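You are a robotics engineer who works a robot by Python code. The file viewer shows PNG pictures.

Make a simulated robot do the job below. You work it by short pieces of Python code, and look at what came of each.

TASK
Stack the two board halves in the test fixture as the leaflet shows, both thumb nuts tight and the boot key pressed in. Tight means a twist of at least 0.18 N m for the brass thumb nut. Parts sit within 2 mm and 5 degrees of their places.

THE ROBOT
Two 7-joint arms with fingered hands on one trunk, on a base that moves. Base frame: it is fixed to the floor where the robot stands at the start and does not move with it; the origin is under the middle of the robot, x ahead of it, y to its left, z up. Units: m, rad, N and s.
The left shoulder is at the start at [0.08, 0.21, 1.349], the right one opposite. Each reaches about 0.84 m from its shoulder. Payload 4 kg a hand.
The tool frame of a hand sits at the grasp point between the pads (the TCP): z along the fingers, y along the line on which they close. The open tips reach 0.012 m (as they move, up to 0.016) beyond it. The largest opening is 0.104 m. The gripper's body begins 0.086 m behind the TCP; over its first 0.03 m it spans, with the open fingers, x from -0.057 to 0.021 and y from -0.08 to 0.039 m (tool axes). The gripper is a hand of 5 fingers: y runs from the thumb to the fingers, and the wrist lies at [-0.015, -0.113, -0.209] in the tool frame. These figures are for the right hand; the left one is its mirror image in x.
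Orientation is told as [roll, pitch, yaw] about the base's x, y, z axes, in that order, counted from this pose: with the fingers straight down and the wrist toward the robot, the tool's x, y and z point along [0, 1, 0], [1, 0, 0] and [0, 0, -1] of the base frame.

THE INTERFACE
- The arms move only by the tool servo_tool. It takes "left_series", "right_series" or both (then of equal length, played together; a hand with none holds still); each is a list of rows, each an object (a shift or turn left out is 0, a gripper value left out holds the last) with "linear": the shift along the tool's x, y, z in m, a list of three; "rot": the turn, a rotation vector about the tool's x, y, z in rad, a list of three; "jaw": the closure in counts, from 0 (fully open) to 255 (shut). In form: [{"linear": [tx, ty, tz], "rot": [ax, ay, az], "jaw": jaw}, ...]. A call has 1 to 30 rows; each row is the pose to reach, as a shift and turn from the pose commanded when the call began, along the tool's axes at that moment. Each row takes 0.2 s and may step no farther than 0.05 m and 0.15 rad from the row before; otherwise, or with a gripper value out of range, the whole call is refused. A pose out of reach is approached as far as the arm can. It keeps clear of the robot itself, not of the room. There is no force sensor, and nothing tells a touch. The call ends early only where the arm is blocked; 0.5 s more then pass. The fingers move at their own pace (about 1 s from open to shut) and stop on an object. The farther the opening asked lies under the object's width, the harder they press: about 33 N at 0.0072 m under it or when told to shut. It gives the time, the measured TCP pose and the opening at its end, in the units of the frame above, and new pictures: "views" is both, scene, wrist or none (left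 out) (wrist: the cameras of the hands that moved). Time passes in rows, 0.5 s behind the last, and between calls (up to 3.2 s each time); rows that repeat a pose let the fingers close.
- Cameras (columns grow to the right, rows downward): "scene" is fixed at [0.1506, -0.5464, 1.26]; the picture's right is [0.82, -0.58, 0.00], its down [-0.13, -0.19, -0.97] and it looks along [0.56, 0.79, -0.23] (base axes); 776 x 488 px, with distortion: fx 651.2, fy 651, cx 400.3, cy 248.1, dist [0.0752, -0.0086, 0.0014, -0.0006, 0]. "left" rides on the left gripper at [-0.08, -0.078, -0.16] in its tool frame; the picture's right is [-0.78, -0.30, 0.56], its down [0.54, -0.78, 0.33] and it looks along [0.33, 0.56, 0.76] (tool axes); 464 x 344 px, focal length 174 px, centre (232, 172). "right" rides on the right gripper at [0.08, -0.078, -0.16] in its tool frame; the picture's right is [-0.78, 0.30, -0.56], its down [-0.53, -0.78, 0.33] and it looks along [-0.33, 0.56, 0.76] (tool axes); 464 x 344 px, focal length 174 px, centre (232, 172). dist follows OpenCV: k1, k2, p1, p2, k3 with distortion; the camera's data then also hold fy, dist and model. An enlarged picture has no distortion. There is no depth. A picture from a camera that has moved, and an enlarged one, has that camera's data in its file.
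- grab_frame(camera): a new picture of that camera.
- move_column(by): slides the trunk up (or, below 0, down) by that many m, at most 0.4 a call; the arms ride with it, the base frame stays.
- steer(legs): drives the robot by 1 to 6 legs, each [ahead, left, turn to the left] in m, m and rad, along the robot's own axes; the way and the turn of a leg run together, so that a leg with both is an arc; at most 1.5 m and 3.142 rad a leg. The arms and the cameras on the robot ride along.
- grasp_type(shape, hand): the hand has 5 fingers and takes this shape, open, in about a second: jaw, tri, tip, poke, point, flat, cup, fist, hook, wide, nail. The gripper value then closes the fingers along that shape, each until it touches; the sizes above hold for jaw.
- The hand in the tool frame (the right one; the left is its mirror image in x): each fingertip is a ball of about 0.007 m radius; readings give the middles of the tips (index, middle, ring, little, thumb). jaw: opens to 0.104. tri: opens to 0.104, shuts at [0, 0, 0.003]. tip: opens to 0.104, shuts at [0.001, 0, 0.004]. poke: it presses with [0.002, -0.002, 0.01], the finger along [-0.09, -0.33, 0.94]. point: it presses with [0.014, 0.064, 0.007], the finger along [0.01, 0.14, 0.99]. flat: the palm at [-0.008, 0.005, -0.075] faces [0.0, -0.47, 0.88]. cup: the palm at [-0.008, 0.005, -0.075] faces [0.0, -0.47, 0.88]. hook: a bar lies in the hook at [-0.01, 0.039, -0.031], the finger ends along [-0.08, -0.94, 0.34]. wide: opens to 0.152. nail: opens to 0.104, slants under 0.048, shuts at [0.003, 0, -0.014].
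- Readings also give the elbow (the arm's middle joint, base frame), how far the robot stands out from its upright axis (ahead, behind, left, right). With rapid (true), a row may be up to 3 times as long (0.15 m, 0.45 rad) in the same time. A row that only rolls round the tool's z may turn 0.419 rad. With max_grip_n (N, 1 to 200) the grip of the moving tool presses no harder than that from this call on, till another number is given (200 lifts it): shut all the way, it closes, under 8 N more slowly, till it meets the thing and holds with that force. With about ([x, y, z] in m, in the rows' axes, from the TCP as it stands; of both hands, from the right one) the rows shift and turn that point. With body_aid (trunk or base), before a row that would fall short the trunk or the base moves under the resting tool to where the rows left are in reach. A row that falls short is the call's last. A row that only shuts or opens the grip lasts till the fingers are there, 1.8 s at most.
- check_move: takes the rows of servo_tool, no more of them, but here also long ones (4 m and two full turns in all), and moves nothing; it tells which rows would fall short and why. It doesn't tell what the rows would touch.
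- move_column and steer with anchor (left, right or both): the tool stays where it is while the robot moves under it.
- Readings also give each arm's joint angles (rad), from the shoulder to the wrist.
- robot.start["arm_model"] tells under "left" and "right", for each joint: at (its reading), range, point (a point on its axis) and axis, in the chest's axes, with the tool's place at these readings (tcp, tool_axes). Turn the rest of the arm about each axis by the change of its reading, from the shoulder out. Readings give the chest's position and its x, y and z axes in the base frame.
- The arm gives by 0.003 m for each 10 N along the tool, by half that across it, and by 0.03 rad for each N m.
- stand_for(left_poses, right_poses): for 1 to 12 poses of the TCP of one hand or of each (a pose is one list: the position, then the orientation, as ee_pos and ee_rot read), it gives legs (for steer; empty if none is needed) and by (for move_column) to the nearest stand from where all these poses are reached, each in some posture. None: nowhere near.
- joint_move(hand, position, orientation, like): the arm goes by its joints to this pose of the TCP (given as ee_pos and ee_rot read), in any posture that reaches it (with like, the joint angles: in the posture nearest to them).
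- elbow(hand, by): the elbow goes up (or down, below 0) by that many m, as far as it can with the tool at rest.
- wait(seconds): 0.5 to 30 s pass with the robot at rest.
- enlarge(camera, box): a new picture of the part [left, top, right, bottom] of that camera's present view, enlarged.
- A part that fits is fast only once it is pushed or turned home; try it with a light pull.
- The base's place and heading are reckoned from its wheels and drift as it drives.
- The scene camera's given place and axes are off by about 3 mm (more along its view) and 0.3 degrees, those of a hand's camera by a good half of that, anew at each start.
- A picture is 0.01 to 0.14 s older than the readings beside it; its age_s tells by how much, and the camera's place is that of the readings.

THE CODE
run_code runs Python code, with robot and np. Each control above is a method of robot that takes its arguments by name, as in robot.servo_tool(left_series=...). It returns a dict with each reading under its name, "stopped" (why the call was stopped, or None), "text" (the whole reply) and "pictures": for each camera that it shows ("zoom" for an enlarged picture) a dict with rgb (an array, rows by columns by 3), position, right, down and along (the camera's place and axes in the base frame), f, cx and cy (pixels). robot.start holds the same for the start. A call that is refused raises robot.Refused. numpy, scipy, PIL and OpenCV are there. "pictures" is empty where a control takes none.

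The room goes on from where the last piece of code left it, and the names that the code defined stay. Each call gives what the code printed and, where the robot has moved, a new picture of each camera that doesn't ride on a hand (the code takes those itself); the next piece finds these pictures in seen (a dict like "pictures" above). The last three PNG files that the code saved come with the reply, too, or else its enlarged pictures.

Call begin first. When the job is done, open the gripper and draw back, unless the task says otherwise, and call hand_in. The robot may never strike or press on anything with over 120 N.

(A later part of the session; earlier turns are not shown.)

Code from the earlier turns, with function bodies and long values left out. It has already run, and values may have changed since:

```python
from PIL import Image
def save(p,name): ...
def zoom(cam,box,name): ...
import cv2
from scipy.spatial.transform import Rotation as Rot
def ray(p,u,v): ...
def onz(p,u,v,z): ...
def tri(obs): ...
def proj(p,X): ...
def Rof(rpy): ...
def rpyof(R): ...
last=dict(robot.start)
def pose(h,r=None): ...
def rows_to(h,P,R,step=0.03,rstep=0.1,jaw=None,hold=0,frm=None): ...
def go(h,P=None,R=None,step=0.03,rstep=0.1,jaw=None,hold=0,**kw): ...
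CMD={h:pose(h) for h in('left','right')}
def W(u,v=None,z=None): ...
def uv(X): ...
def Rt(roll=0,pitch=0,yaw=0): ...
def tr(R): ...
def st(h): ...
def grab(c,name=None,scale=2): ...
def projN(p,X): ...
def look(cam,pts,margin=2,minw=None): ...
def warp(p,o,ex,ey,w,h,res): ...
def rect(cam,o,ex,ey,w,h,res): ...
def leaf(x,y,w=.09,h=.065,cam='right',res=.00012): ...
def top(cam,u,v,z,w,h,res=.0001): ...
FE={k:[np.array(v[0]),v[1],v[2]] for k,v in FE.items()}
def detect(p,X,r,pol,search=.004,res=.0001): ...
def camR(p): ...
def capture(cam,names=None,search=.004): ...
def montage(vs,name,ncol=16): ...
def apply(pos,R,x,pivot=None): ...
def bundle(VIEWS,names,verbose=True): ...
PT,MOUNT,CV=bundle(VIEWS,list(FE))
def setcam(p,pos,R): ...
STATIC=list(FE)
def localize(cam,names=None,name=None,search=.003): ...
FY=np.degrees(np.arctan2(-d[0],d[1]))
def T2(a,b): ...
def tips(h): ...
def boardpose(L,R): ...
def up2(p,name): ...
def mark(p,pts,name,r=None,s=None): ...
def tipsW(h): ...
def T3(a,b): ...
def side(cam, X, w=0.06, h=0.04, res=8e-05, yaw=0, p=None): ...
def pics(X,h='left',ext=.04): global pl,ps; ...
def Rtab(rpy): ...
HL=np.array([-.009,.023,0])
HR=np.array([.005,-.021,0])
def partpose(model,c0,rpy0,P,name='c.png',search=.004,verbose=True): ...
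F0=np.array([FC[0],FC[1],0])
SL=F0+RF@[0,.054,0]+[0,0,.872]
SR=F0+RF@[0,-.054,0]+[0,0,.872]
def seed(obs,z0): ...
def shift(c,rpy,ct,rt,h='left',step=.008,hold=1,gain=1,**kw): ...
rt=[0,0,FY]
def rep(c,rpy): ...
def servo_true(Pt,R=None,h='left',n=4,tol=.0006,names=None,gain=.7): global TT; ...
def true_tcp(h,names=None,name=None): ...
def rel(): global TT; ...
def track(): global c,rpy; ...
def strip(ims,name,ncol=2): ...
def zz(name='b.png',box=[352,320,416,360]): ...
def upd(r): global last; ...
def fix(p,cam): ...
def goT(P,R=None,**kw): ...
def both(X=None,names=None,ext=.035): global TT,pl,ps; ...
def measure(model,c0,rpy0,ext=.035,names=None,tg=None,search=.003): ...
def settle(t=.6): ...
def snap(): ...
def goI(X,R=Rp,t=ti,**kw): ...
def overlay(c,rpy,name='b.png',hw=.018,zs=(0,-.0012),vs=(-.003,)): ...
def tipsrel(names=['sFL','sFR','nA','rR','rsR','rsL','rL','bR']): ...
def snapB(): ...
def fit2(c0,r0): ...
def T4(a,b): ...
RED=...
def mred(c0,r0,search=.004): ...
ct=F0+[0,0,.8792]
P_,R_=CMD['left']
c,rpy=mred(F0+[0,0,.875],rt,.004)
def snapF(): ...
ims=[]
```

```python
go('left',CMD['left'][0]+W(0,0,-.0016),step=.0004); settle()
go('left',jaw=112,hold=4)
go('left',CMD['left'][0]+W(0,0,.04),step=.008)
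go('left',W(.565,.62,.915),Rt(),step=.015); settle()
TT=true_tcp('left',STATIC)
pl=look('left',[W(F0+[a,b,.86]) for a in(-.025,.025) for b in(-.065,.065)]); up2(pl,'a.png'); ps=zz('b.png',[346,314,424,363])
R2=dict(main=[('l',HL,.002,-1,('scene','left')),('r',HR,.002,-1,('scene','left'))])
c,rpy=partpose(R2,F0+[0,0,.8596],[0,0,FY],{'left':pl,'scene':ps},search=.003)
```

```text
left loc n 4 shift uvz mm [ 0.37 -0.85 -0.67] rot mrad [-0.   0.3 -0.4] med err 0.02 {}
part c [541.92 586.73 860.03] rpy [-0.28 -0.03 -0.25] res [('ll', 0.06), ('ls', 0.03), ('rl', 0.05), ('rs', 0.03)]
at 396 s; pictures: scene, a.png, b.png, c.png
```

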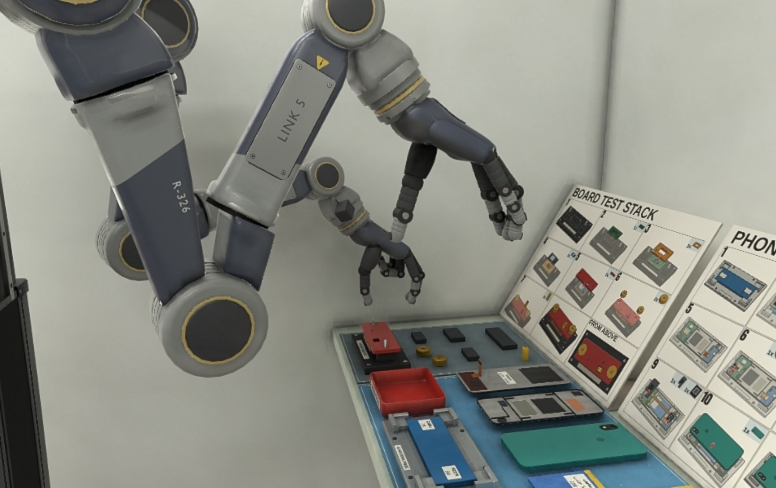

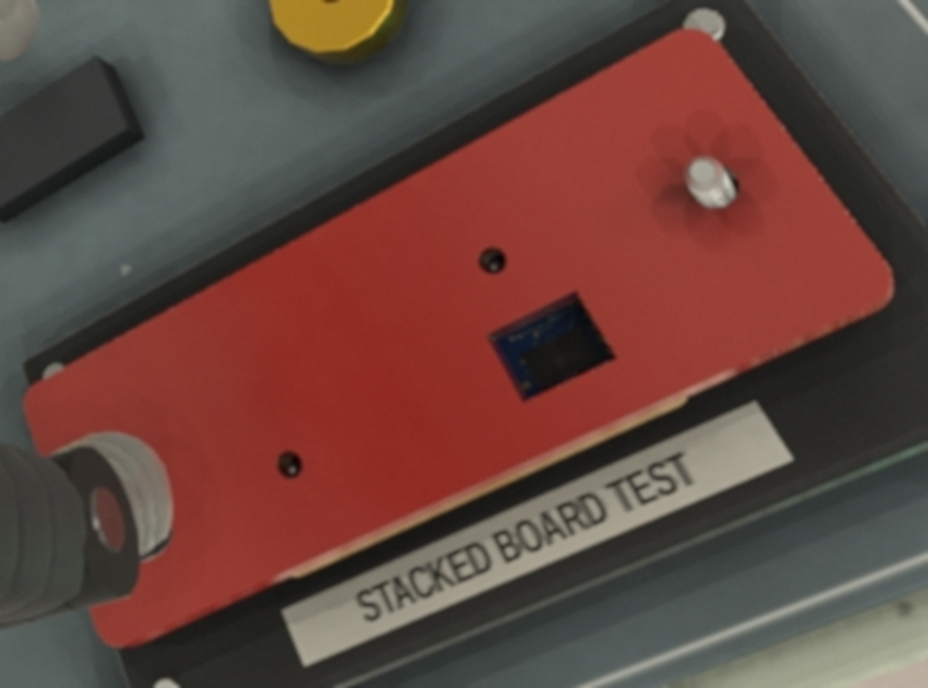

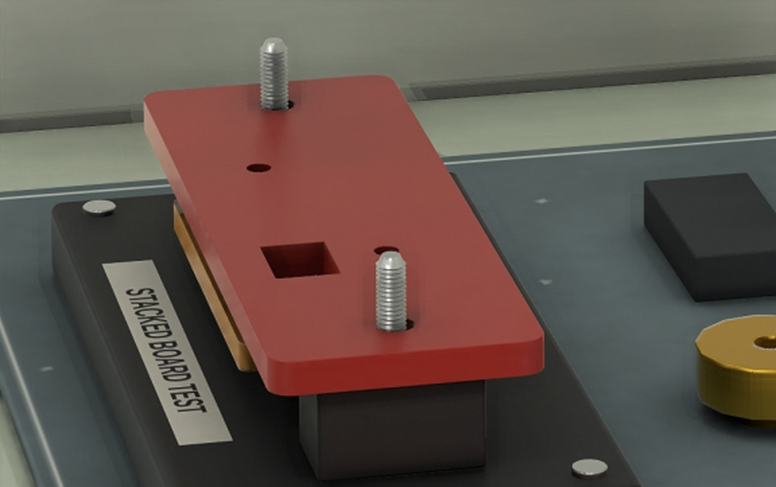

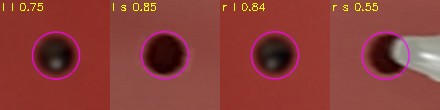

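```python
for S in(SR,SL):
    for y in(110,60,-20,-70):
        r=robot.check_move(left_series=rows_to('left',W(S+[0,0,.005]),Rt(0,0,y),step=.05,rstep=.3)); print(S[1].round(3),y,r['text'].split('\n')[0])
NA=PT['nA'].copy(); NB=PT['nB'].copy()
go('left',jaw=160,hold=2)
goT([NA[0],NA[1],.90],Rt(0,0,45),step=.02)
goT([NA[0],NA[1],.85],step=.012); settle(); st('left')
FE['pl']=[c+Rtab(rpy)@HL,.002,-1]; FE['pr']=[c+Rtab(rpy)@HR,.002,-1]
both(NA,['sFL','sFR','sNR','nA','nB','pl','pr'])
```

```text
0.533 110 every row is in reach
0.533 60 every row is in reach
0.533 -20 every row is in reach
0.533 -70 every row is in reach
0.641 110 every row is in reach
0.641 60 every row is in reach
0.641 -20 every row is in reach
0.641 -70 every row is in reach
left uvz [0.6134 0.5705 0.8504] rpy [ 0.   -0.11 44.89] gap 0.0385 elbow [0.223 0.556 1.048] q [0.298, 0.089, -0.483, 1.459, -0.522, -1.192, 1.084]
left loc n 5 shift uvz mm [-0.74 -0.28 -0.75] rot mrad [ 0.5 -0.3  0.9] med err 0.08 {'pr': 0.22}
tcp true [613.03 570.21 850.24] [ 0.07 -0.03 44.81] cmd [614.12 570.92 849.4 ] gap 0.0385
at 401 s; pictures: scene, a.png, b.png
```

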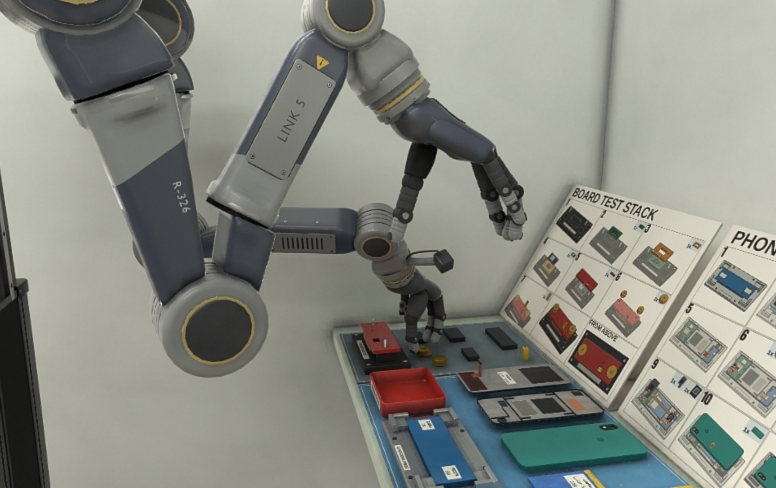

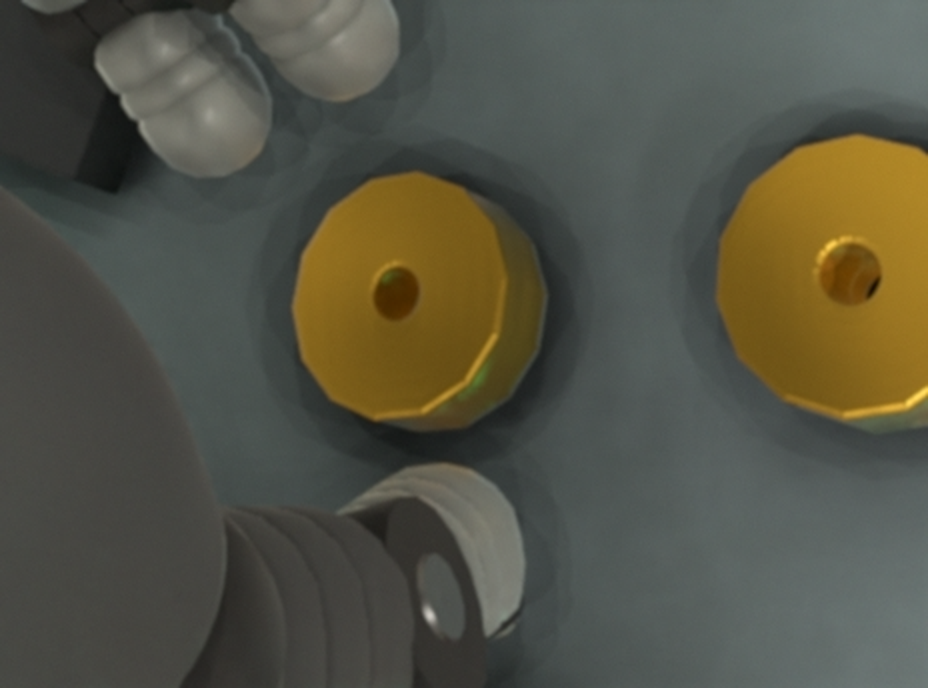

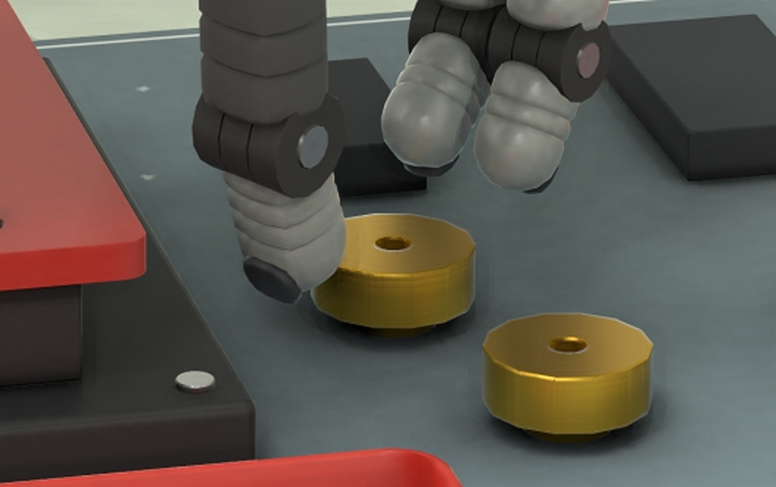

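```python
go('left',CMD['left'][0]+W(.0015,-.0002,-.0135),step=.003); settle()
go('left',jaw=255,max_grip_n=7.5); settle(); print(last['left_finger_gap'],tips('left')[[0,1,4]])
ims=[look('scene',[W(NA)],minw=64)['rgb']]
go('left',CMD['left'][0]+[0,0,.008],step=.002); settle(); print(last['left_finger_gap'])
ims.append(look('scene',[W(NA)],minw=64)['rgb']); strip(ims,'c.png',1)
up2(look('left',[W(NA+[0,0,.008])]),'a.png')
```

```text
0.0177 [[ -8.7  14.4   3.8]
 [  8.8  17.1   4.6]
 [ -0.2 -17.1   2.7]]
0.0192
at 407 s; pictures: scene, c.png, a.png
```

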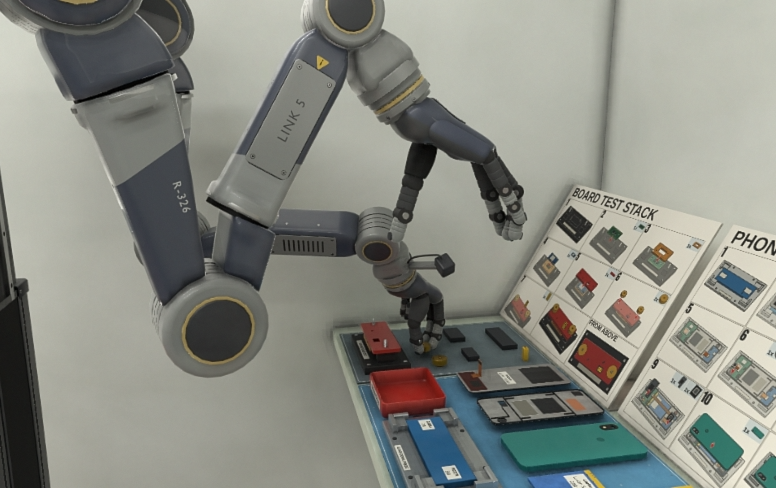

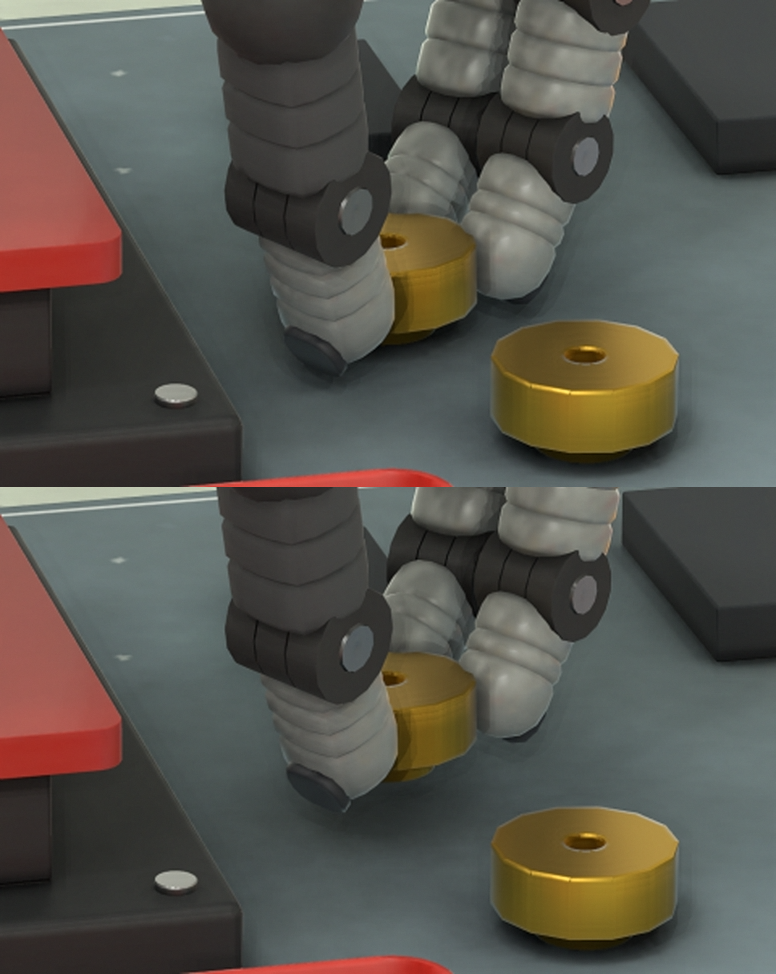

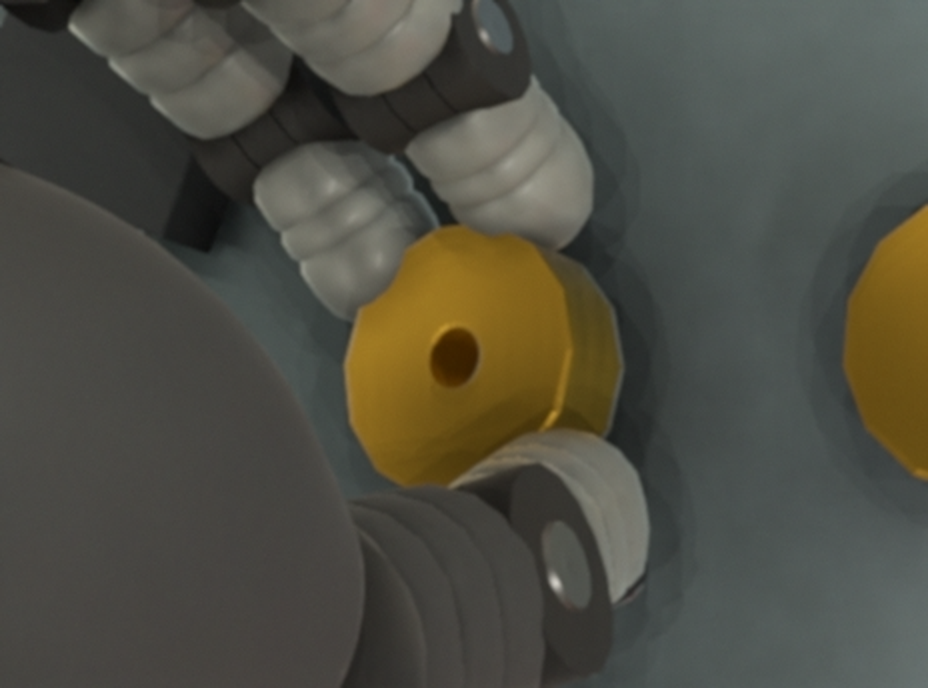

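```python
STATIC.remove('nA'); LN=['sFR','sNR','sNL','sFL','nB','pl','pr']
goT([NA[0],NA[1],.895],step=.01)
goT([SR[0],SR[1],.895],Rt(0,0,10),step=.015,rstep=.08)
goT([SR[0],SR[1],.889],step=.004); settle()
def mnut(c0,search=.005,names=None):
    global pl,ps,TT
    TT=true_tcp('left',names or LN)
    pl=look('left',[W(c0+[0,0,-.005])]); ps=look('scene',[W(c0+[0,0,-.008])],minw=48)
    X=np.array(c0,float)
    for s in(search,.002):
        obs=[]
        for p in(pl,ps):
            Y,sc,t=detect(p,X,.0024,-1,s); obs.append((p,*projN(p,W(Y))))
        X,e=tri(obs); X=uv(X)
    print('nut top',(X*1000).round(2),e,'tcp',(uv(TT[0])*1000).round(2),tr(TT[1]).round(2),'cmd',(uv(CMD['left'][0])*1000).round(2),'gap',last['left_finger_gap'])
    return X
def drawnut(X,rpy=(0,0,0),R=.0128):
    a=np.linspace(0,2*np.pi,49); Rm=Rtab(rpy)
    for p,name in((pl,'a.png'),(ps,'b.png')):
        s=2 if p['rgb'].shape[1]<500 else 1
        im=cv2.resize(p['rgb'],None,fx=s,fy=s,interpolation=cv2.INTER_CUBIC).copy()
        for r,z in((.0024,0),(R,0),(R,-.009),(.007,-.012)):
            P=np.array([W(X+Rm@[r*np.cos(t),r*np.sin(t),z]) for t in a]); q=projN(p,P)*s-.5
            for k in q: cv2.circle(im,tuple((k*16).astype(int)),12,(255,0,255),-1,cv2.LINE_AA,4)
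        Image.fromarray(im).save(name)
X=mnut(SR+[0,0,.0165]); drawnut(X)
```

```text
left loc n 5 shift uvz mm [ 1.17 -0.21  0.44] rot mrad [ 0.1 -0.2 -0.2] med err 0.05 {'pr': 0.68}
nut top [540.45 534.37 888.68] [0.14, 0.14] tcp [540.76 532.9  889.53] [0.15 0.   9.98] cmd [540.4  534.48 888.4 ] gap 0.0173
at 412 s; pictures: scene, a.png, b.png
```

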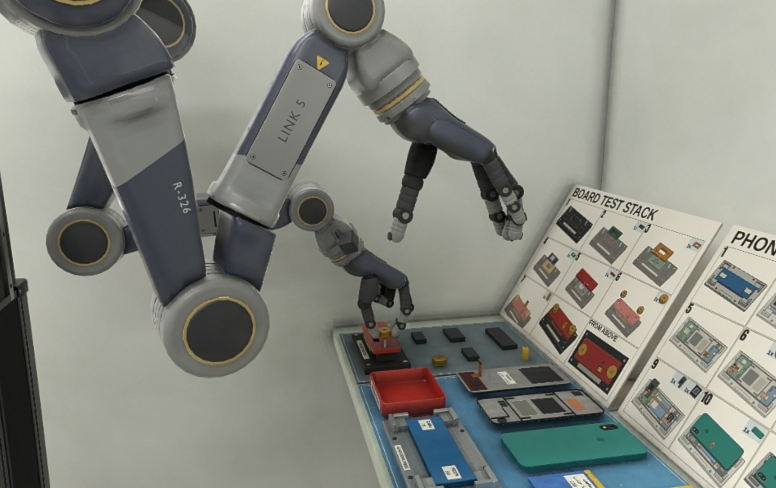

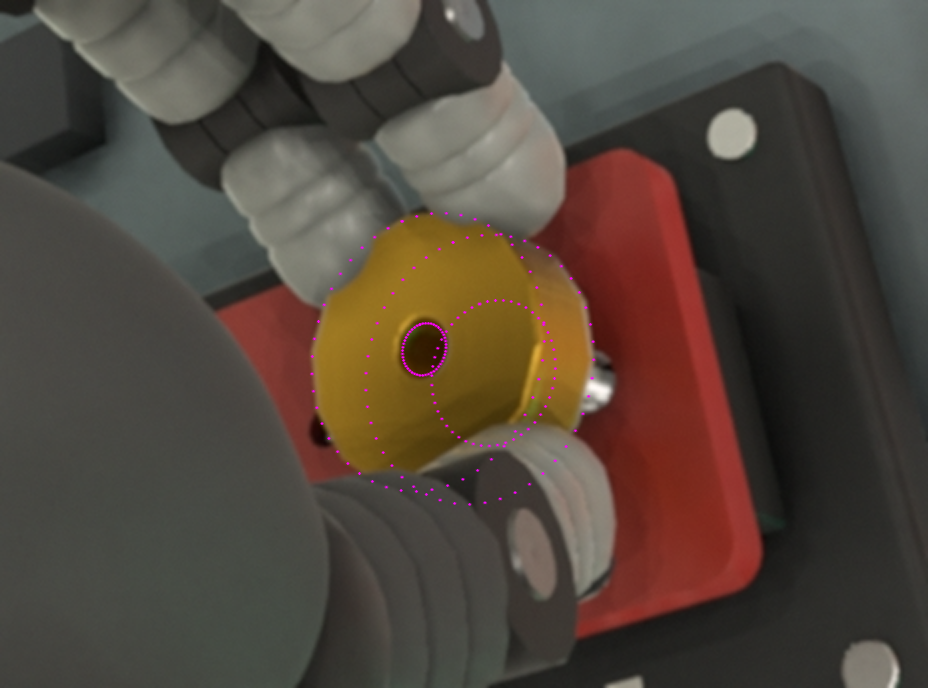

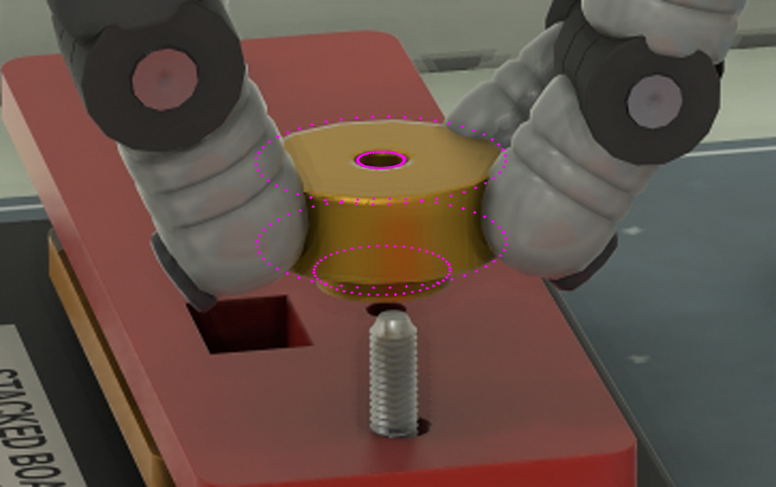

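```python
go('right',W(.55,.13,1.13))
go('left',CMD['left'][0]+W(.0007,-.0009,-.0032),step=.0007); settle()
X=mnut(SR+[0,0,.0135],.003); drawnut(X); print((X-SR)*1000)
```

```text
left loc n 5 shift uvz mm [-0.35  0.08  0.05] rot mrad [-0.7  0.6  0.5] med err 0.05 {'pr': 0.34}
nut top [540.7  533.49 884.91] [0.12, 0.12] tcp [540.89 531.84 886.04] [0.08 0.02 9.92] cmd [541.1  533.58 885.2 ] gap 0.0173
[-0.5996  0.2105 12.9126]
at 415 s; pictures: scene, a.png, b.png
```

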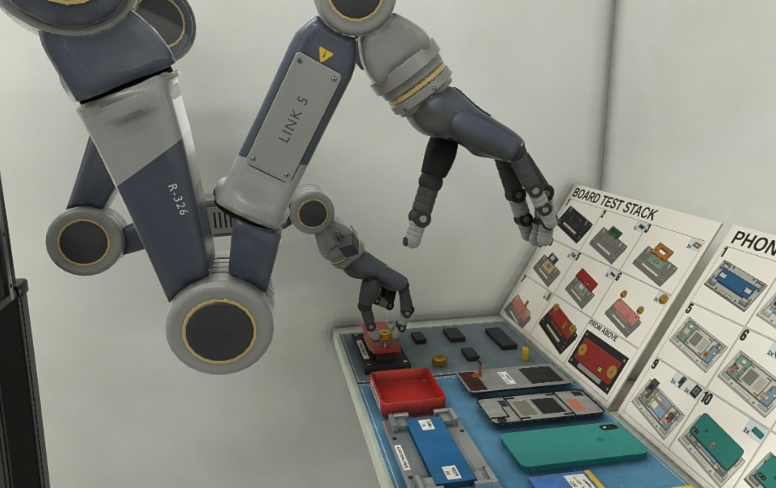

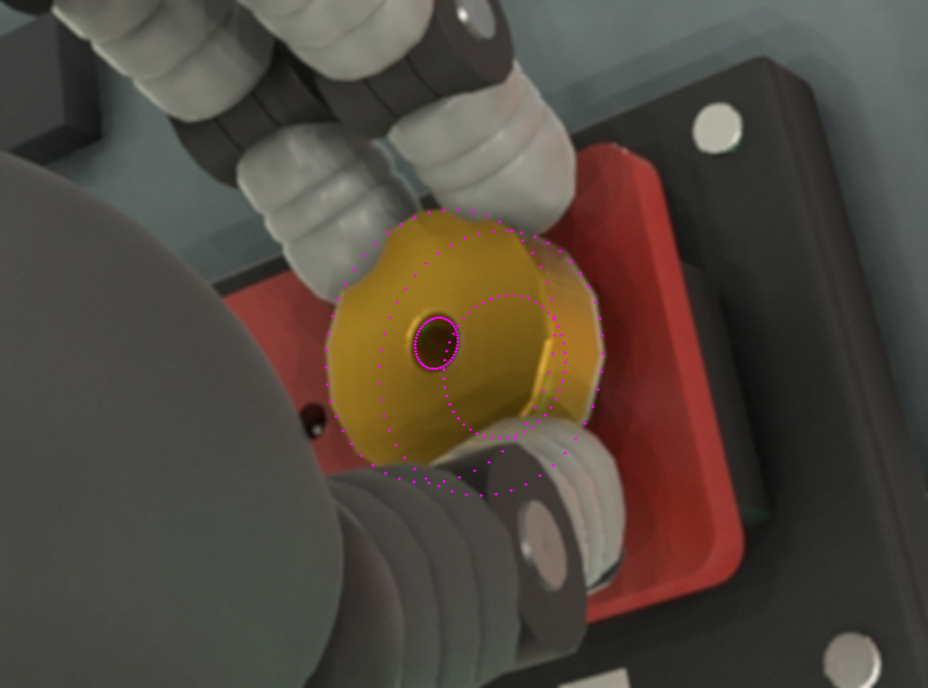

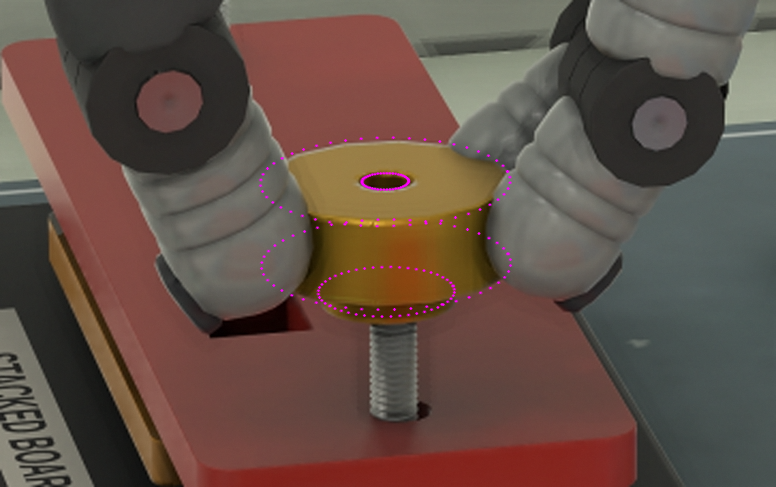

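```python
go('left',CMD['left'][0]+W(.0005,-.0001,0),step=.0003)
go('left',CMD['left'][0]+W(0,0,-.0028),step=.0004); settle()
X=mnut(SR+[0,0,.011],.003); drawnut(X); print((X-SR)*1000)
```

```text
left loc n 4 shift uvz mm [ 0.2   0.19 -0.82] rot mrad [ 0.2  0.9 -1.5] med err 0.02 {}
nut top [541.22 532.78 882.54] [0.1, 0.1] tcp [541.66 531.5  883.31] [0.08 0.02 9.95] cmd [541.6  533.48 882.4 ] gap 0.0185
[-0.0748 -0.5002 10.5367]
at 418 s; pictures: scene, a.png, b.png
```

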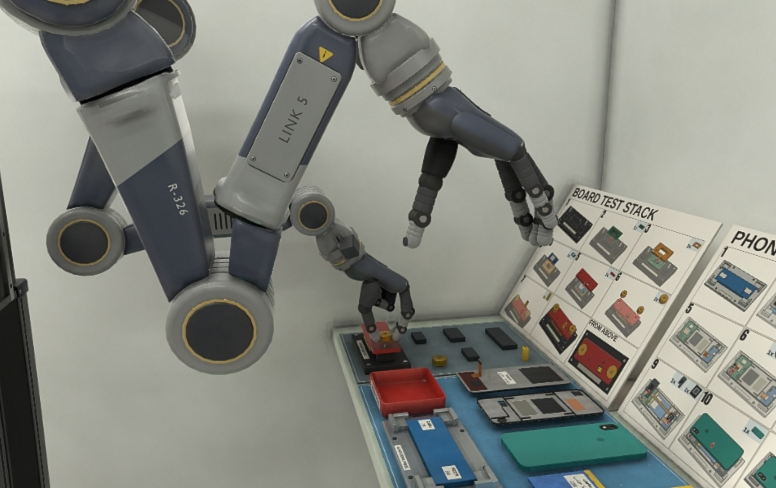

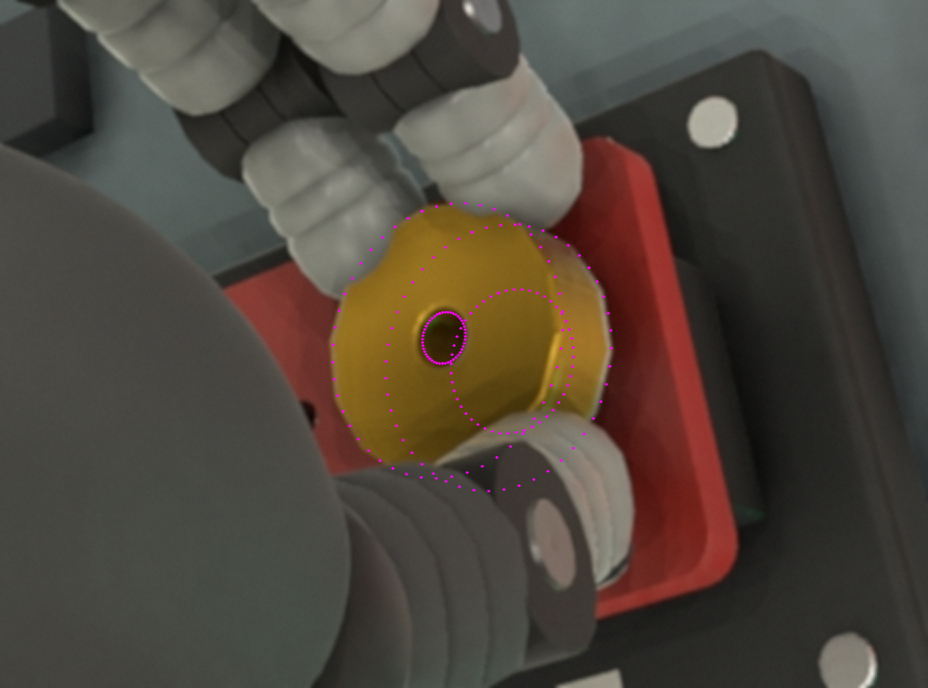

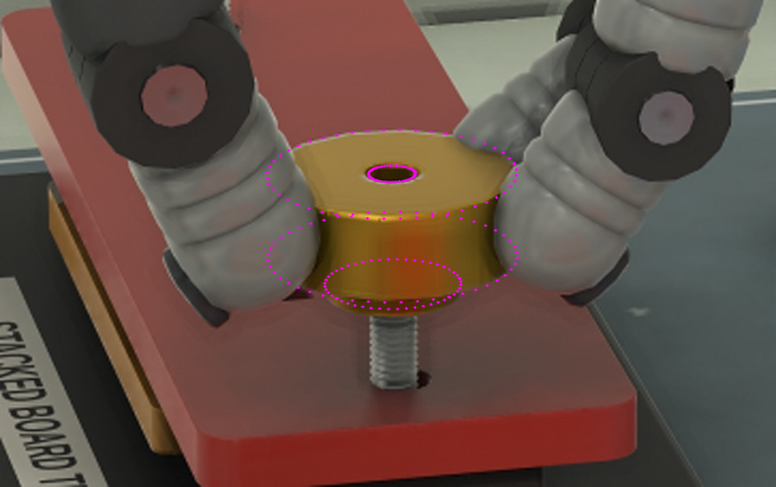

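```python
go('left',CMD['left'][0]+W(0,.0003,-.0015),step=.0004); settle()
X=mnut(SR+[0,0,.010],.003); drawnut(X); print((X-SR)*1000)
```

```text
left loc n 4 shift uvz mm [ 0.41 -0.02 -0.15] rot mrad [ 0.7  1.5 -1.4] med err 0.04 {}
nut top [541.16 532.82 882.01] [0.11, 0.11] tcp [541.64 531.62 882.65] [ 0.11 -0.    9.98] cmd [541.6  533.78 880.9 ] gap 0.0185
[-0.1387 -0.4613 10.0131]
at 420 s; pictures: scene, a.png, b.png
```

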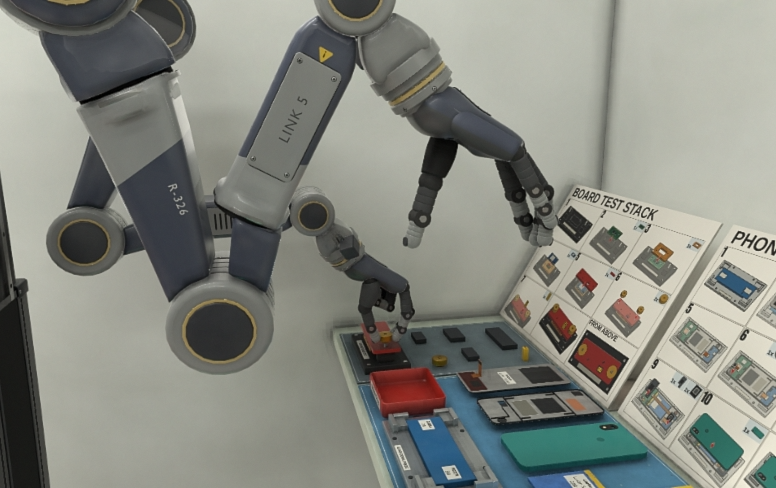

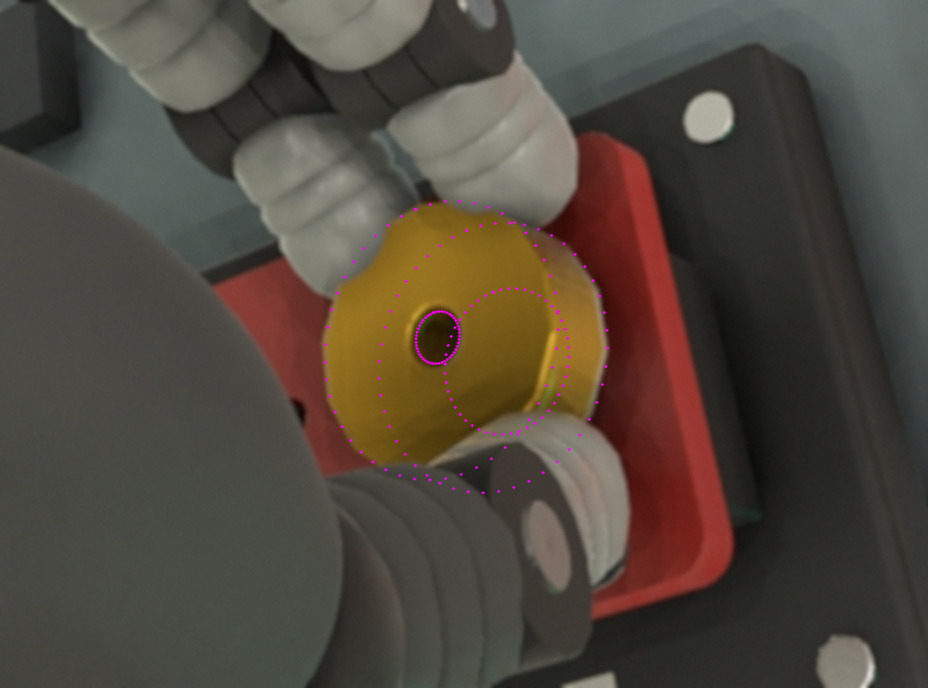

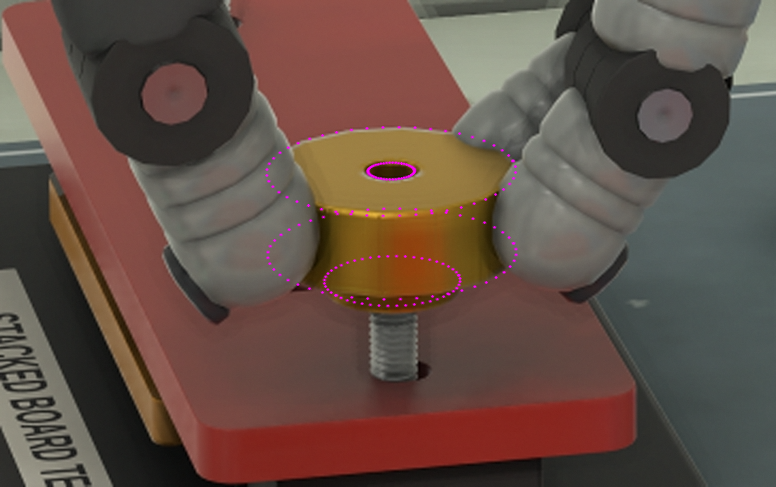

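```python
PN=uv(CMD['left'][0]).copy()
for y in(-25,-60):
    go('left',W(PN),Rt(0,0,y),rstep=.1); st('left'); print(last['stands out'])
settle()
ps=look('scene',[W(SR)],minw=48); save(ps,'b.png'); up2(look('left',[W(SR+[0,0,.005])]),'a.png')
```

```text
left uvz [0.5409 0.532  0.882 ] rpy [ -0.11  -0.4  -25.29] gap 0.0185 elbow [0.152 0.522 1.058] q [0.349, -0.168, -0.108, 1.785, 0.419, -1.124, -0.773]
[0.486, 0.27, 0.315, 0.287]
left uvz [0.5396 0.5335 0.8798] rpy [  0.     0.06 -60.13] gap 0.0178 elbow [0.213 0.54  1.049] q [0.36, 0.047, -0.031, 1.6, 0.635, -1.515, -1.37]
[0.486, 0.27, 0.363, 0.287]
at 424 s; pictures: scene, b.png, a.png
```

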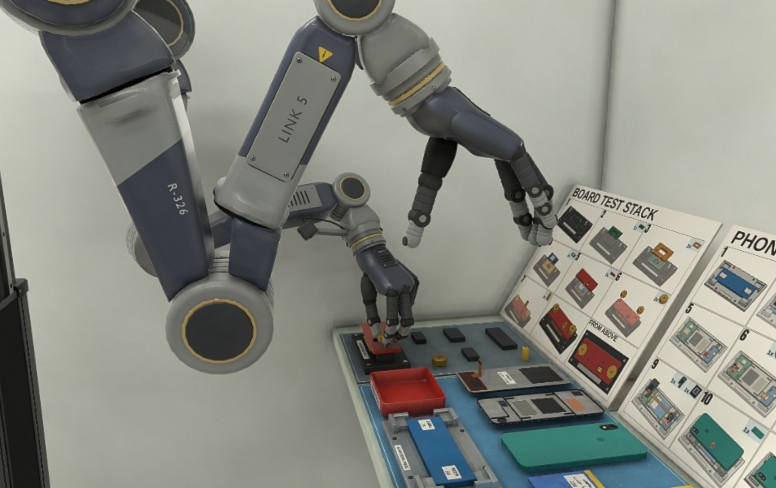

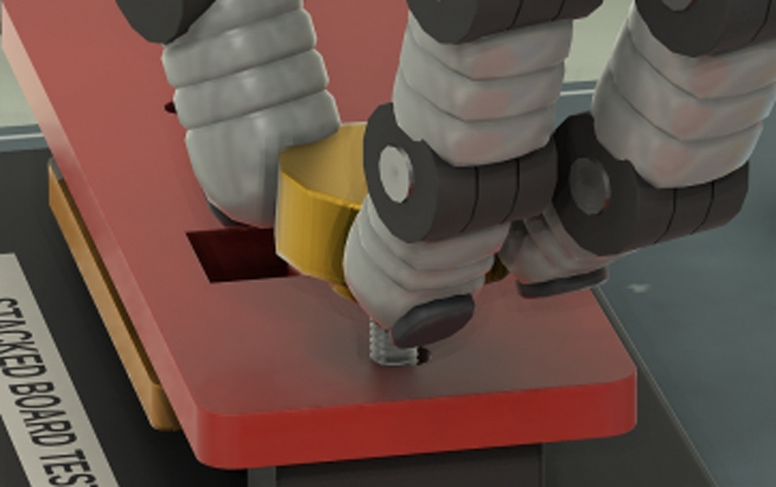

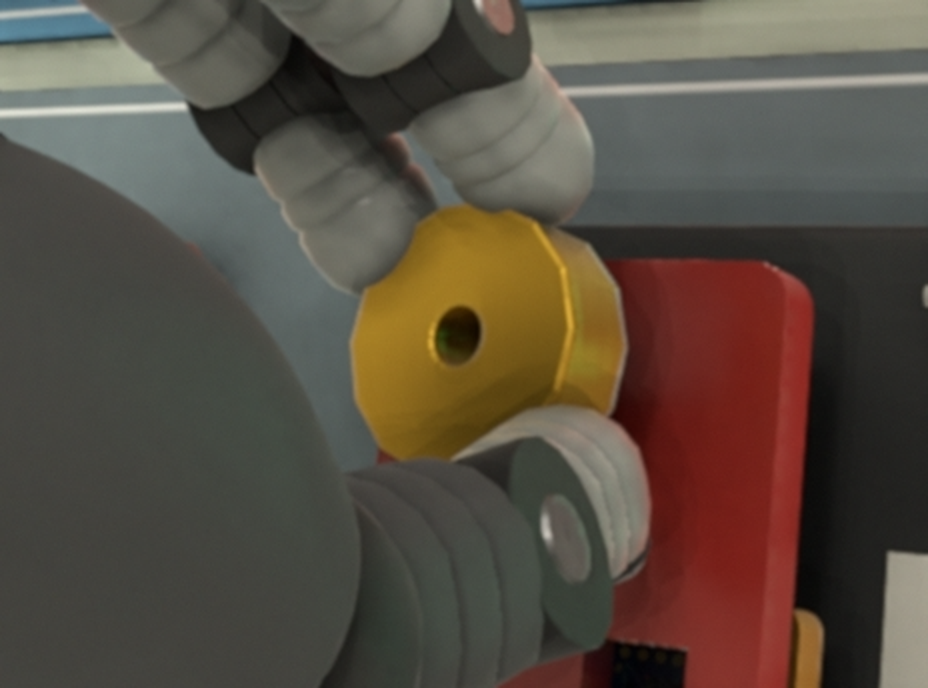

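```python
import inspect
st('left'); print(tips('left'))
both([.5413,.5333,.876])
p=grab('scene'); save(p,'c.png')
print(last['text'])
```

```text
left uvz [0.5396 0.5335 0.8798] rpy [  0.     0.06 -60.13] gap 0.0178 elbow [0.213 0.54  1.049] q [0.36, 0.047, -0.031, 1.6, 0.635, -1.515, -1.37]
[[ -9.6  14.3   4. ]
 [  9.1  16.2   2.8]
 [ 25.   -5.2 -66.2]
 [ 36.   -4.3 -70.3]
 [ -0.8 -17.6   2.9]]
left loc n 3 shift uvz mm [ 2.54 -0.28  0.58] rot mrad [-0.3 -0.8  1.2] med err 0.07 {}
tcp true [541.98 531.51 881.9 ] [ -0.02  -0.03 -60.17] cmd [541.6  533.78 880.9 ] gap 0.0178
t: 423.7
left_ee_pos: [0.7029, 0.2858, 0.8798]
left_ee_rot: [0.0, 0.001, -1.443]
left_finger_gap: 0.0178
left_shape: tri
left_fingertips: [[-0.0096, 0.0143, 0.004], [0.0091, 0.0162, 0.0028], [0.025, -0.0052, -0.0662], [0.036, -0.0043, -0.0703], [-0.0008, -0.0176, 0.0029]]
left_joint angles: [0.36, 0.047, -0.031, 1.6, 0.635, -1.515, -1.37]
left_elbow: [0.4033, 0.417, 1.0492]
right_ee_pos: [0.555, -0.0881, 1.1287]
right_ee_rot: [0.002, 0.003, -0.39]
right_finger_gap: 0.1038
right_shape: jaw
right_fingertips: [[0.006, 0.0579, 0.0027], [-0.0113, 0.0585, 0.0044], [-0.0282, 0.0587, 0.0009], [-0.0432, 0.0561, -0.0189], [-0.0003, -0.059, 0.0023]]
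right_joint angles: [-0.23, 0.4, 0.297, 2.278, -0.066, -2.014, -0.134]
right_elbow: [0.3479, 0.0212, 1.0667]
trunk travel left (down, up): [-0.724, 0.116]
robot x, y, heading: [0.2509, 0.2564, -0.399]
stands out: [0.486, 0.27, 0.363, 0.287]
chest position: [0.2578, 0.2564, 1.3487]
chest axes: [[0.9228, -0.3854, -0.0014], [0.3854, 0.9228, -0.0005], [0.0015, 0.0, 1.0]]
at 424 s; pictures: a.png, b.png, c.png
```

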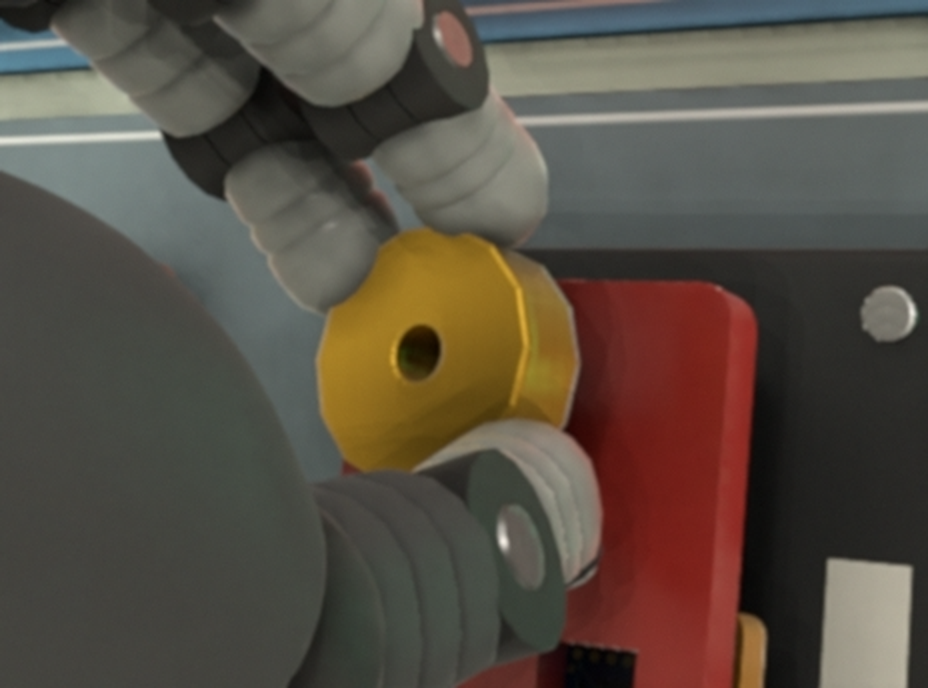

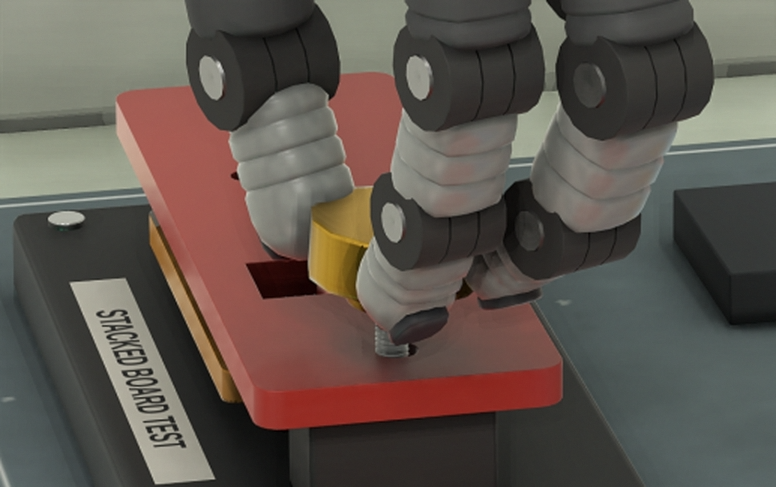

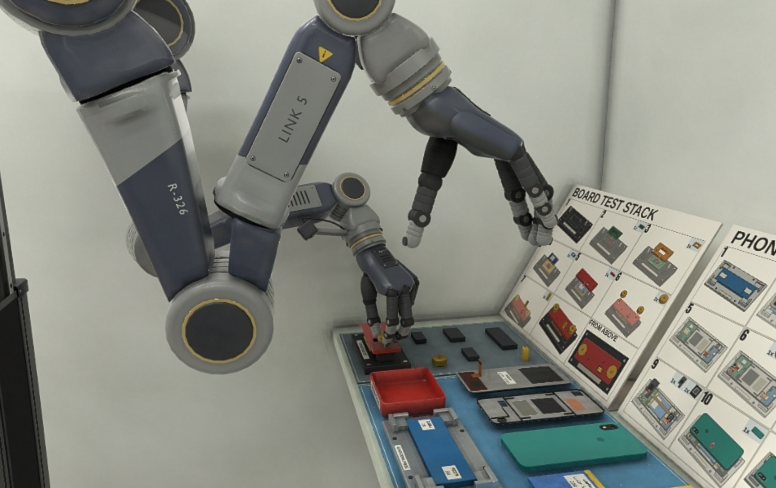

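```python
zz('c.png',[490,255,690,405])
r=go('left',jaw=160,hold=2); settle()
print(tips('left'))
both([.5413,.5333,.876])
```

```text
[[ -9.1  27.8   4.1]
 [  9.   26.8   4.1]
 [ 25.6  -7.  -56.1]
 [ 36.8  -7.6 -62.4]
 [ -0.1 -26.5   2.9]]
left loc n 2 shift uvz mm [ 1.37 -0.81 -0.41] rot mrad [-0.3 -0.4  0. ] med err 0.02 {}
tcp true [542.82 530.59 882.  ] [ -0.02   0.01 -59.92] cmd [541.6  533.78 880.9 ] gap 0.0382
at 426 s; pictures: scene, c.png, a.png, b.png
```

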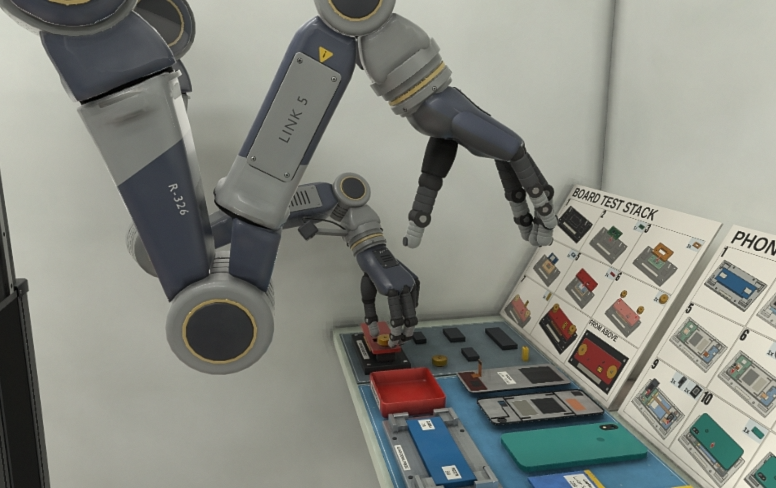

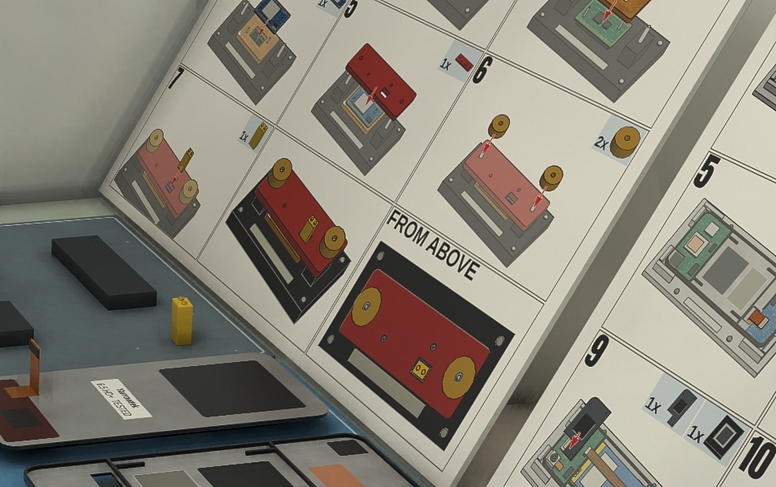

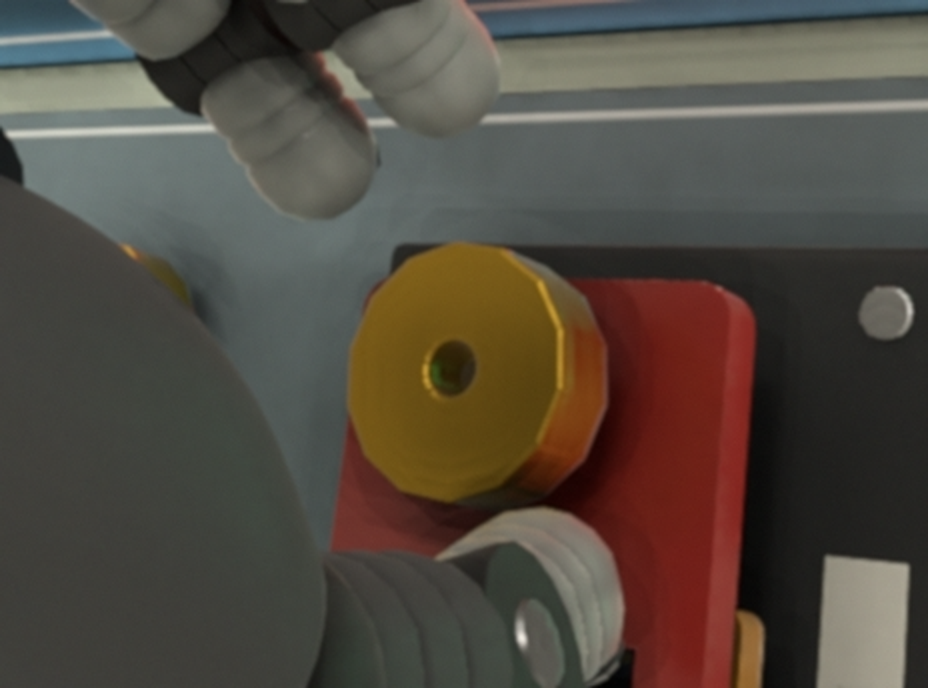

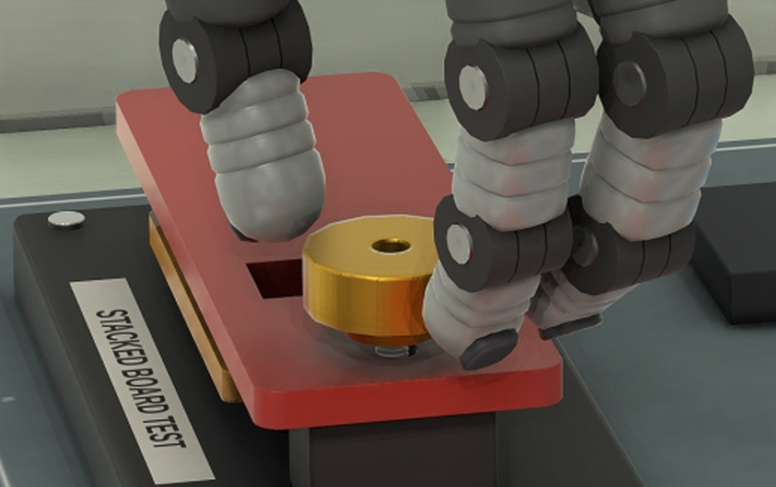

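```python
X=mnut(np.array([.5413,.5333,.876]),search=.004); drawnut(X)
```

```text
left loc n 2 shift uvz mm [ 1.37 -0.81 -0.42] rot mrad [-0.3 -0.4  0. ] med err 0.02 {}
nut top [541.38 533.38 875.89] [0.03, 0.03] tcp [542.82 530.59 881.99] [ -0.02   0.01 -59.92] cmd [541.6  533.78 880.9 ] gap 0.0382
at 426 s; pictures: a.png, b.png
```

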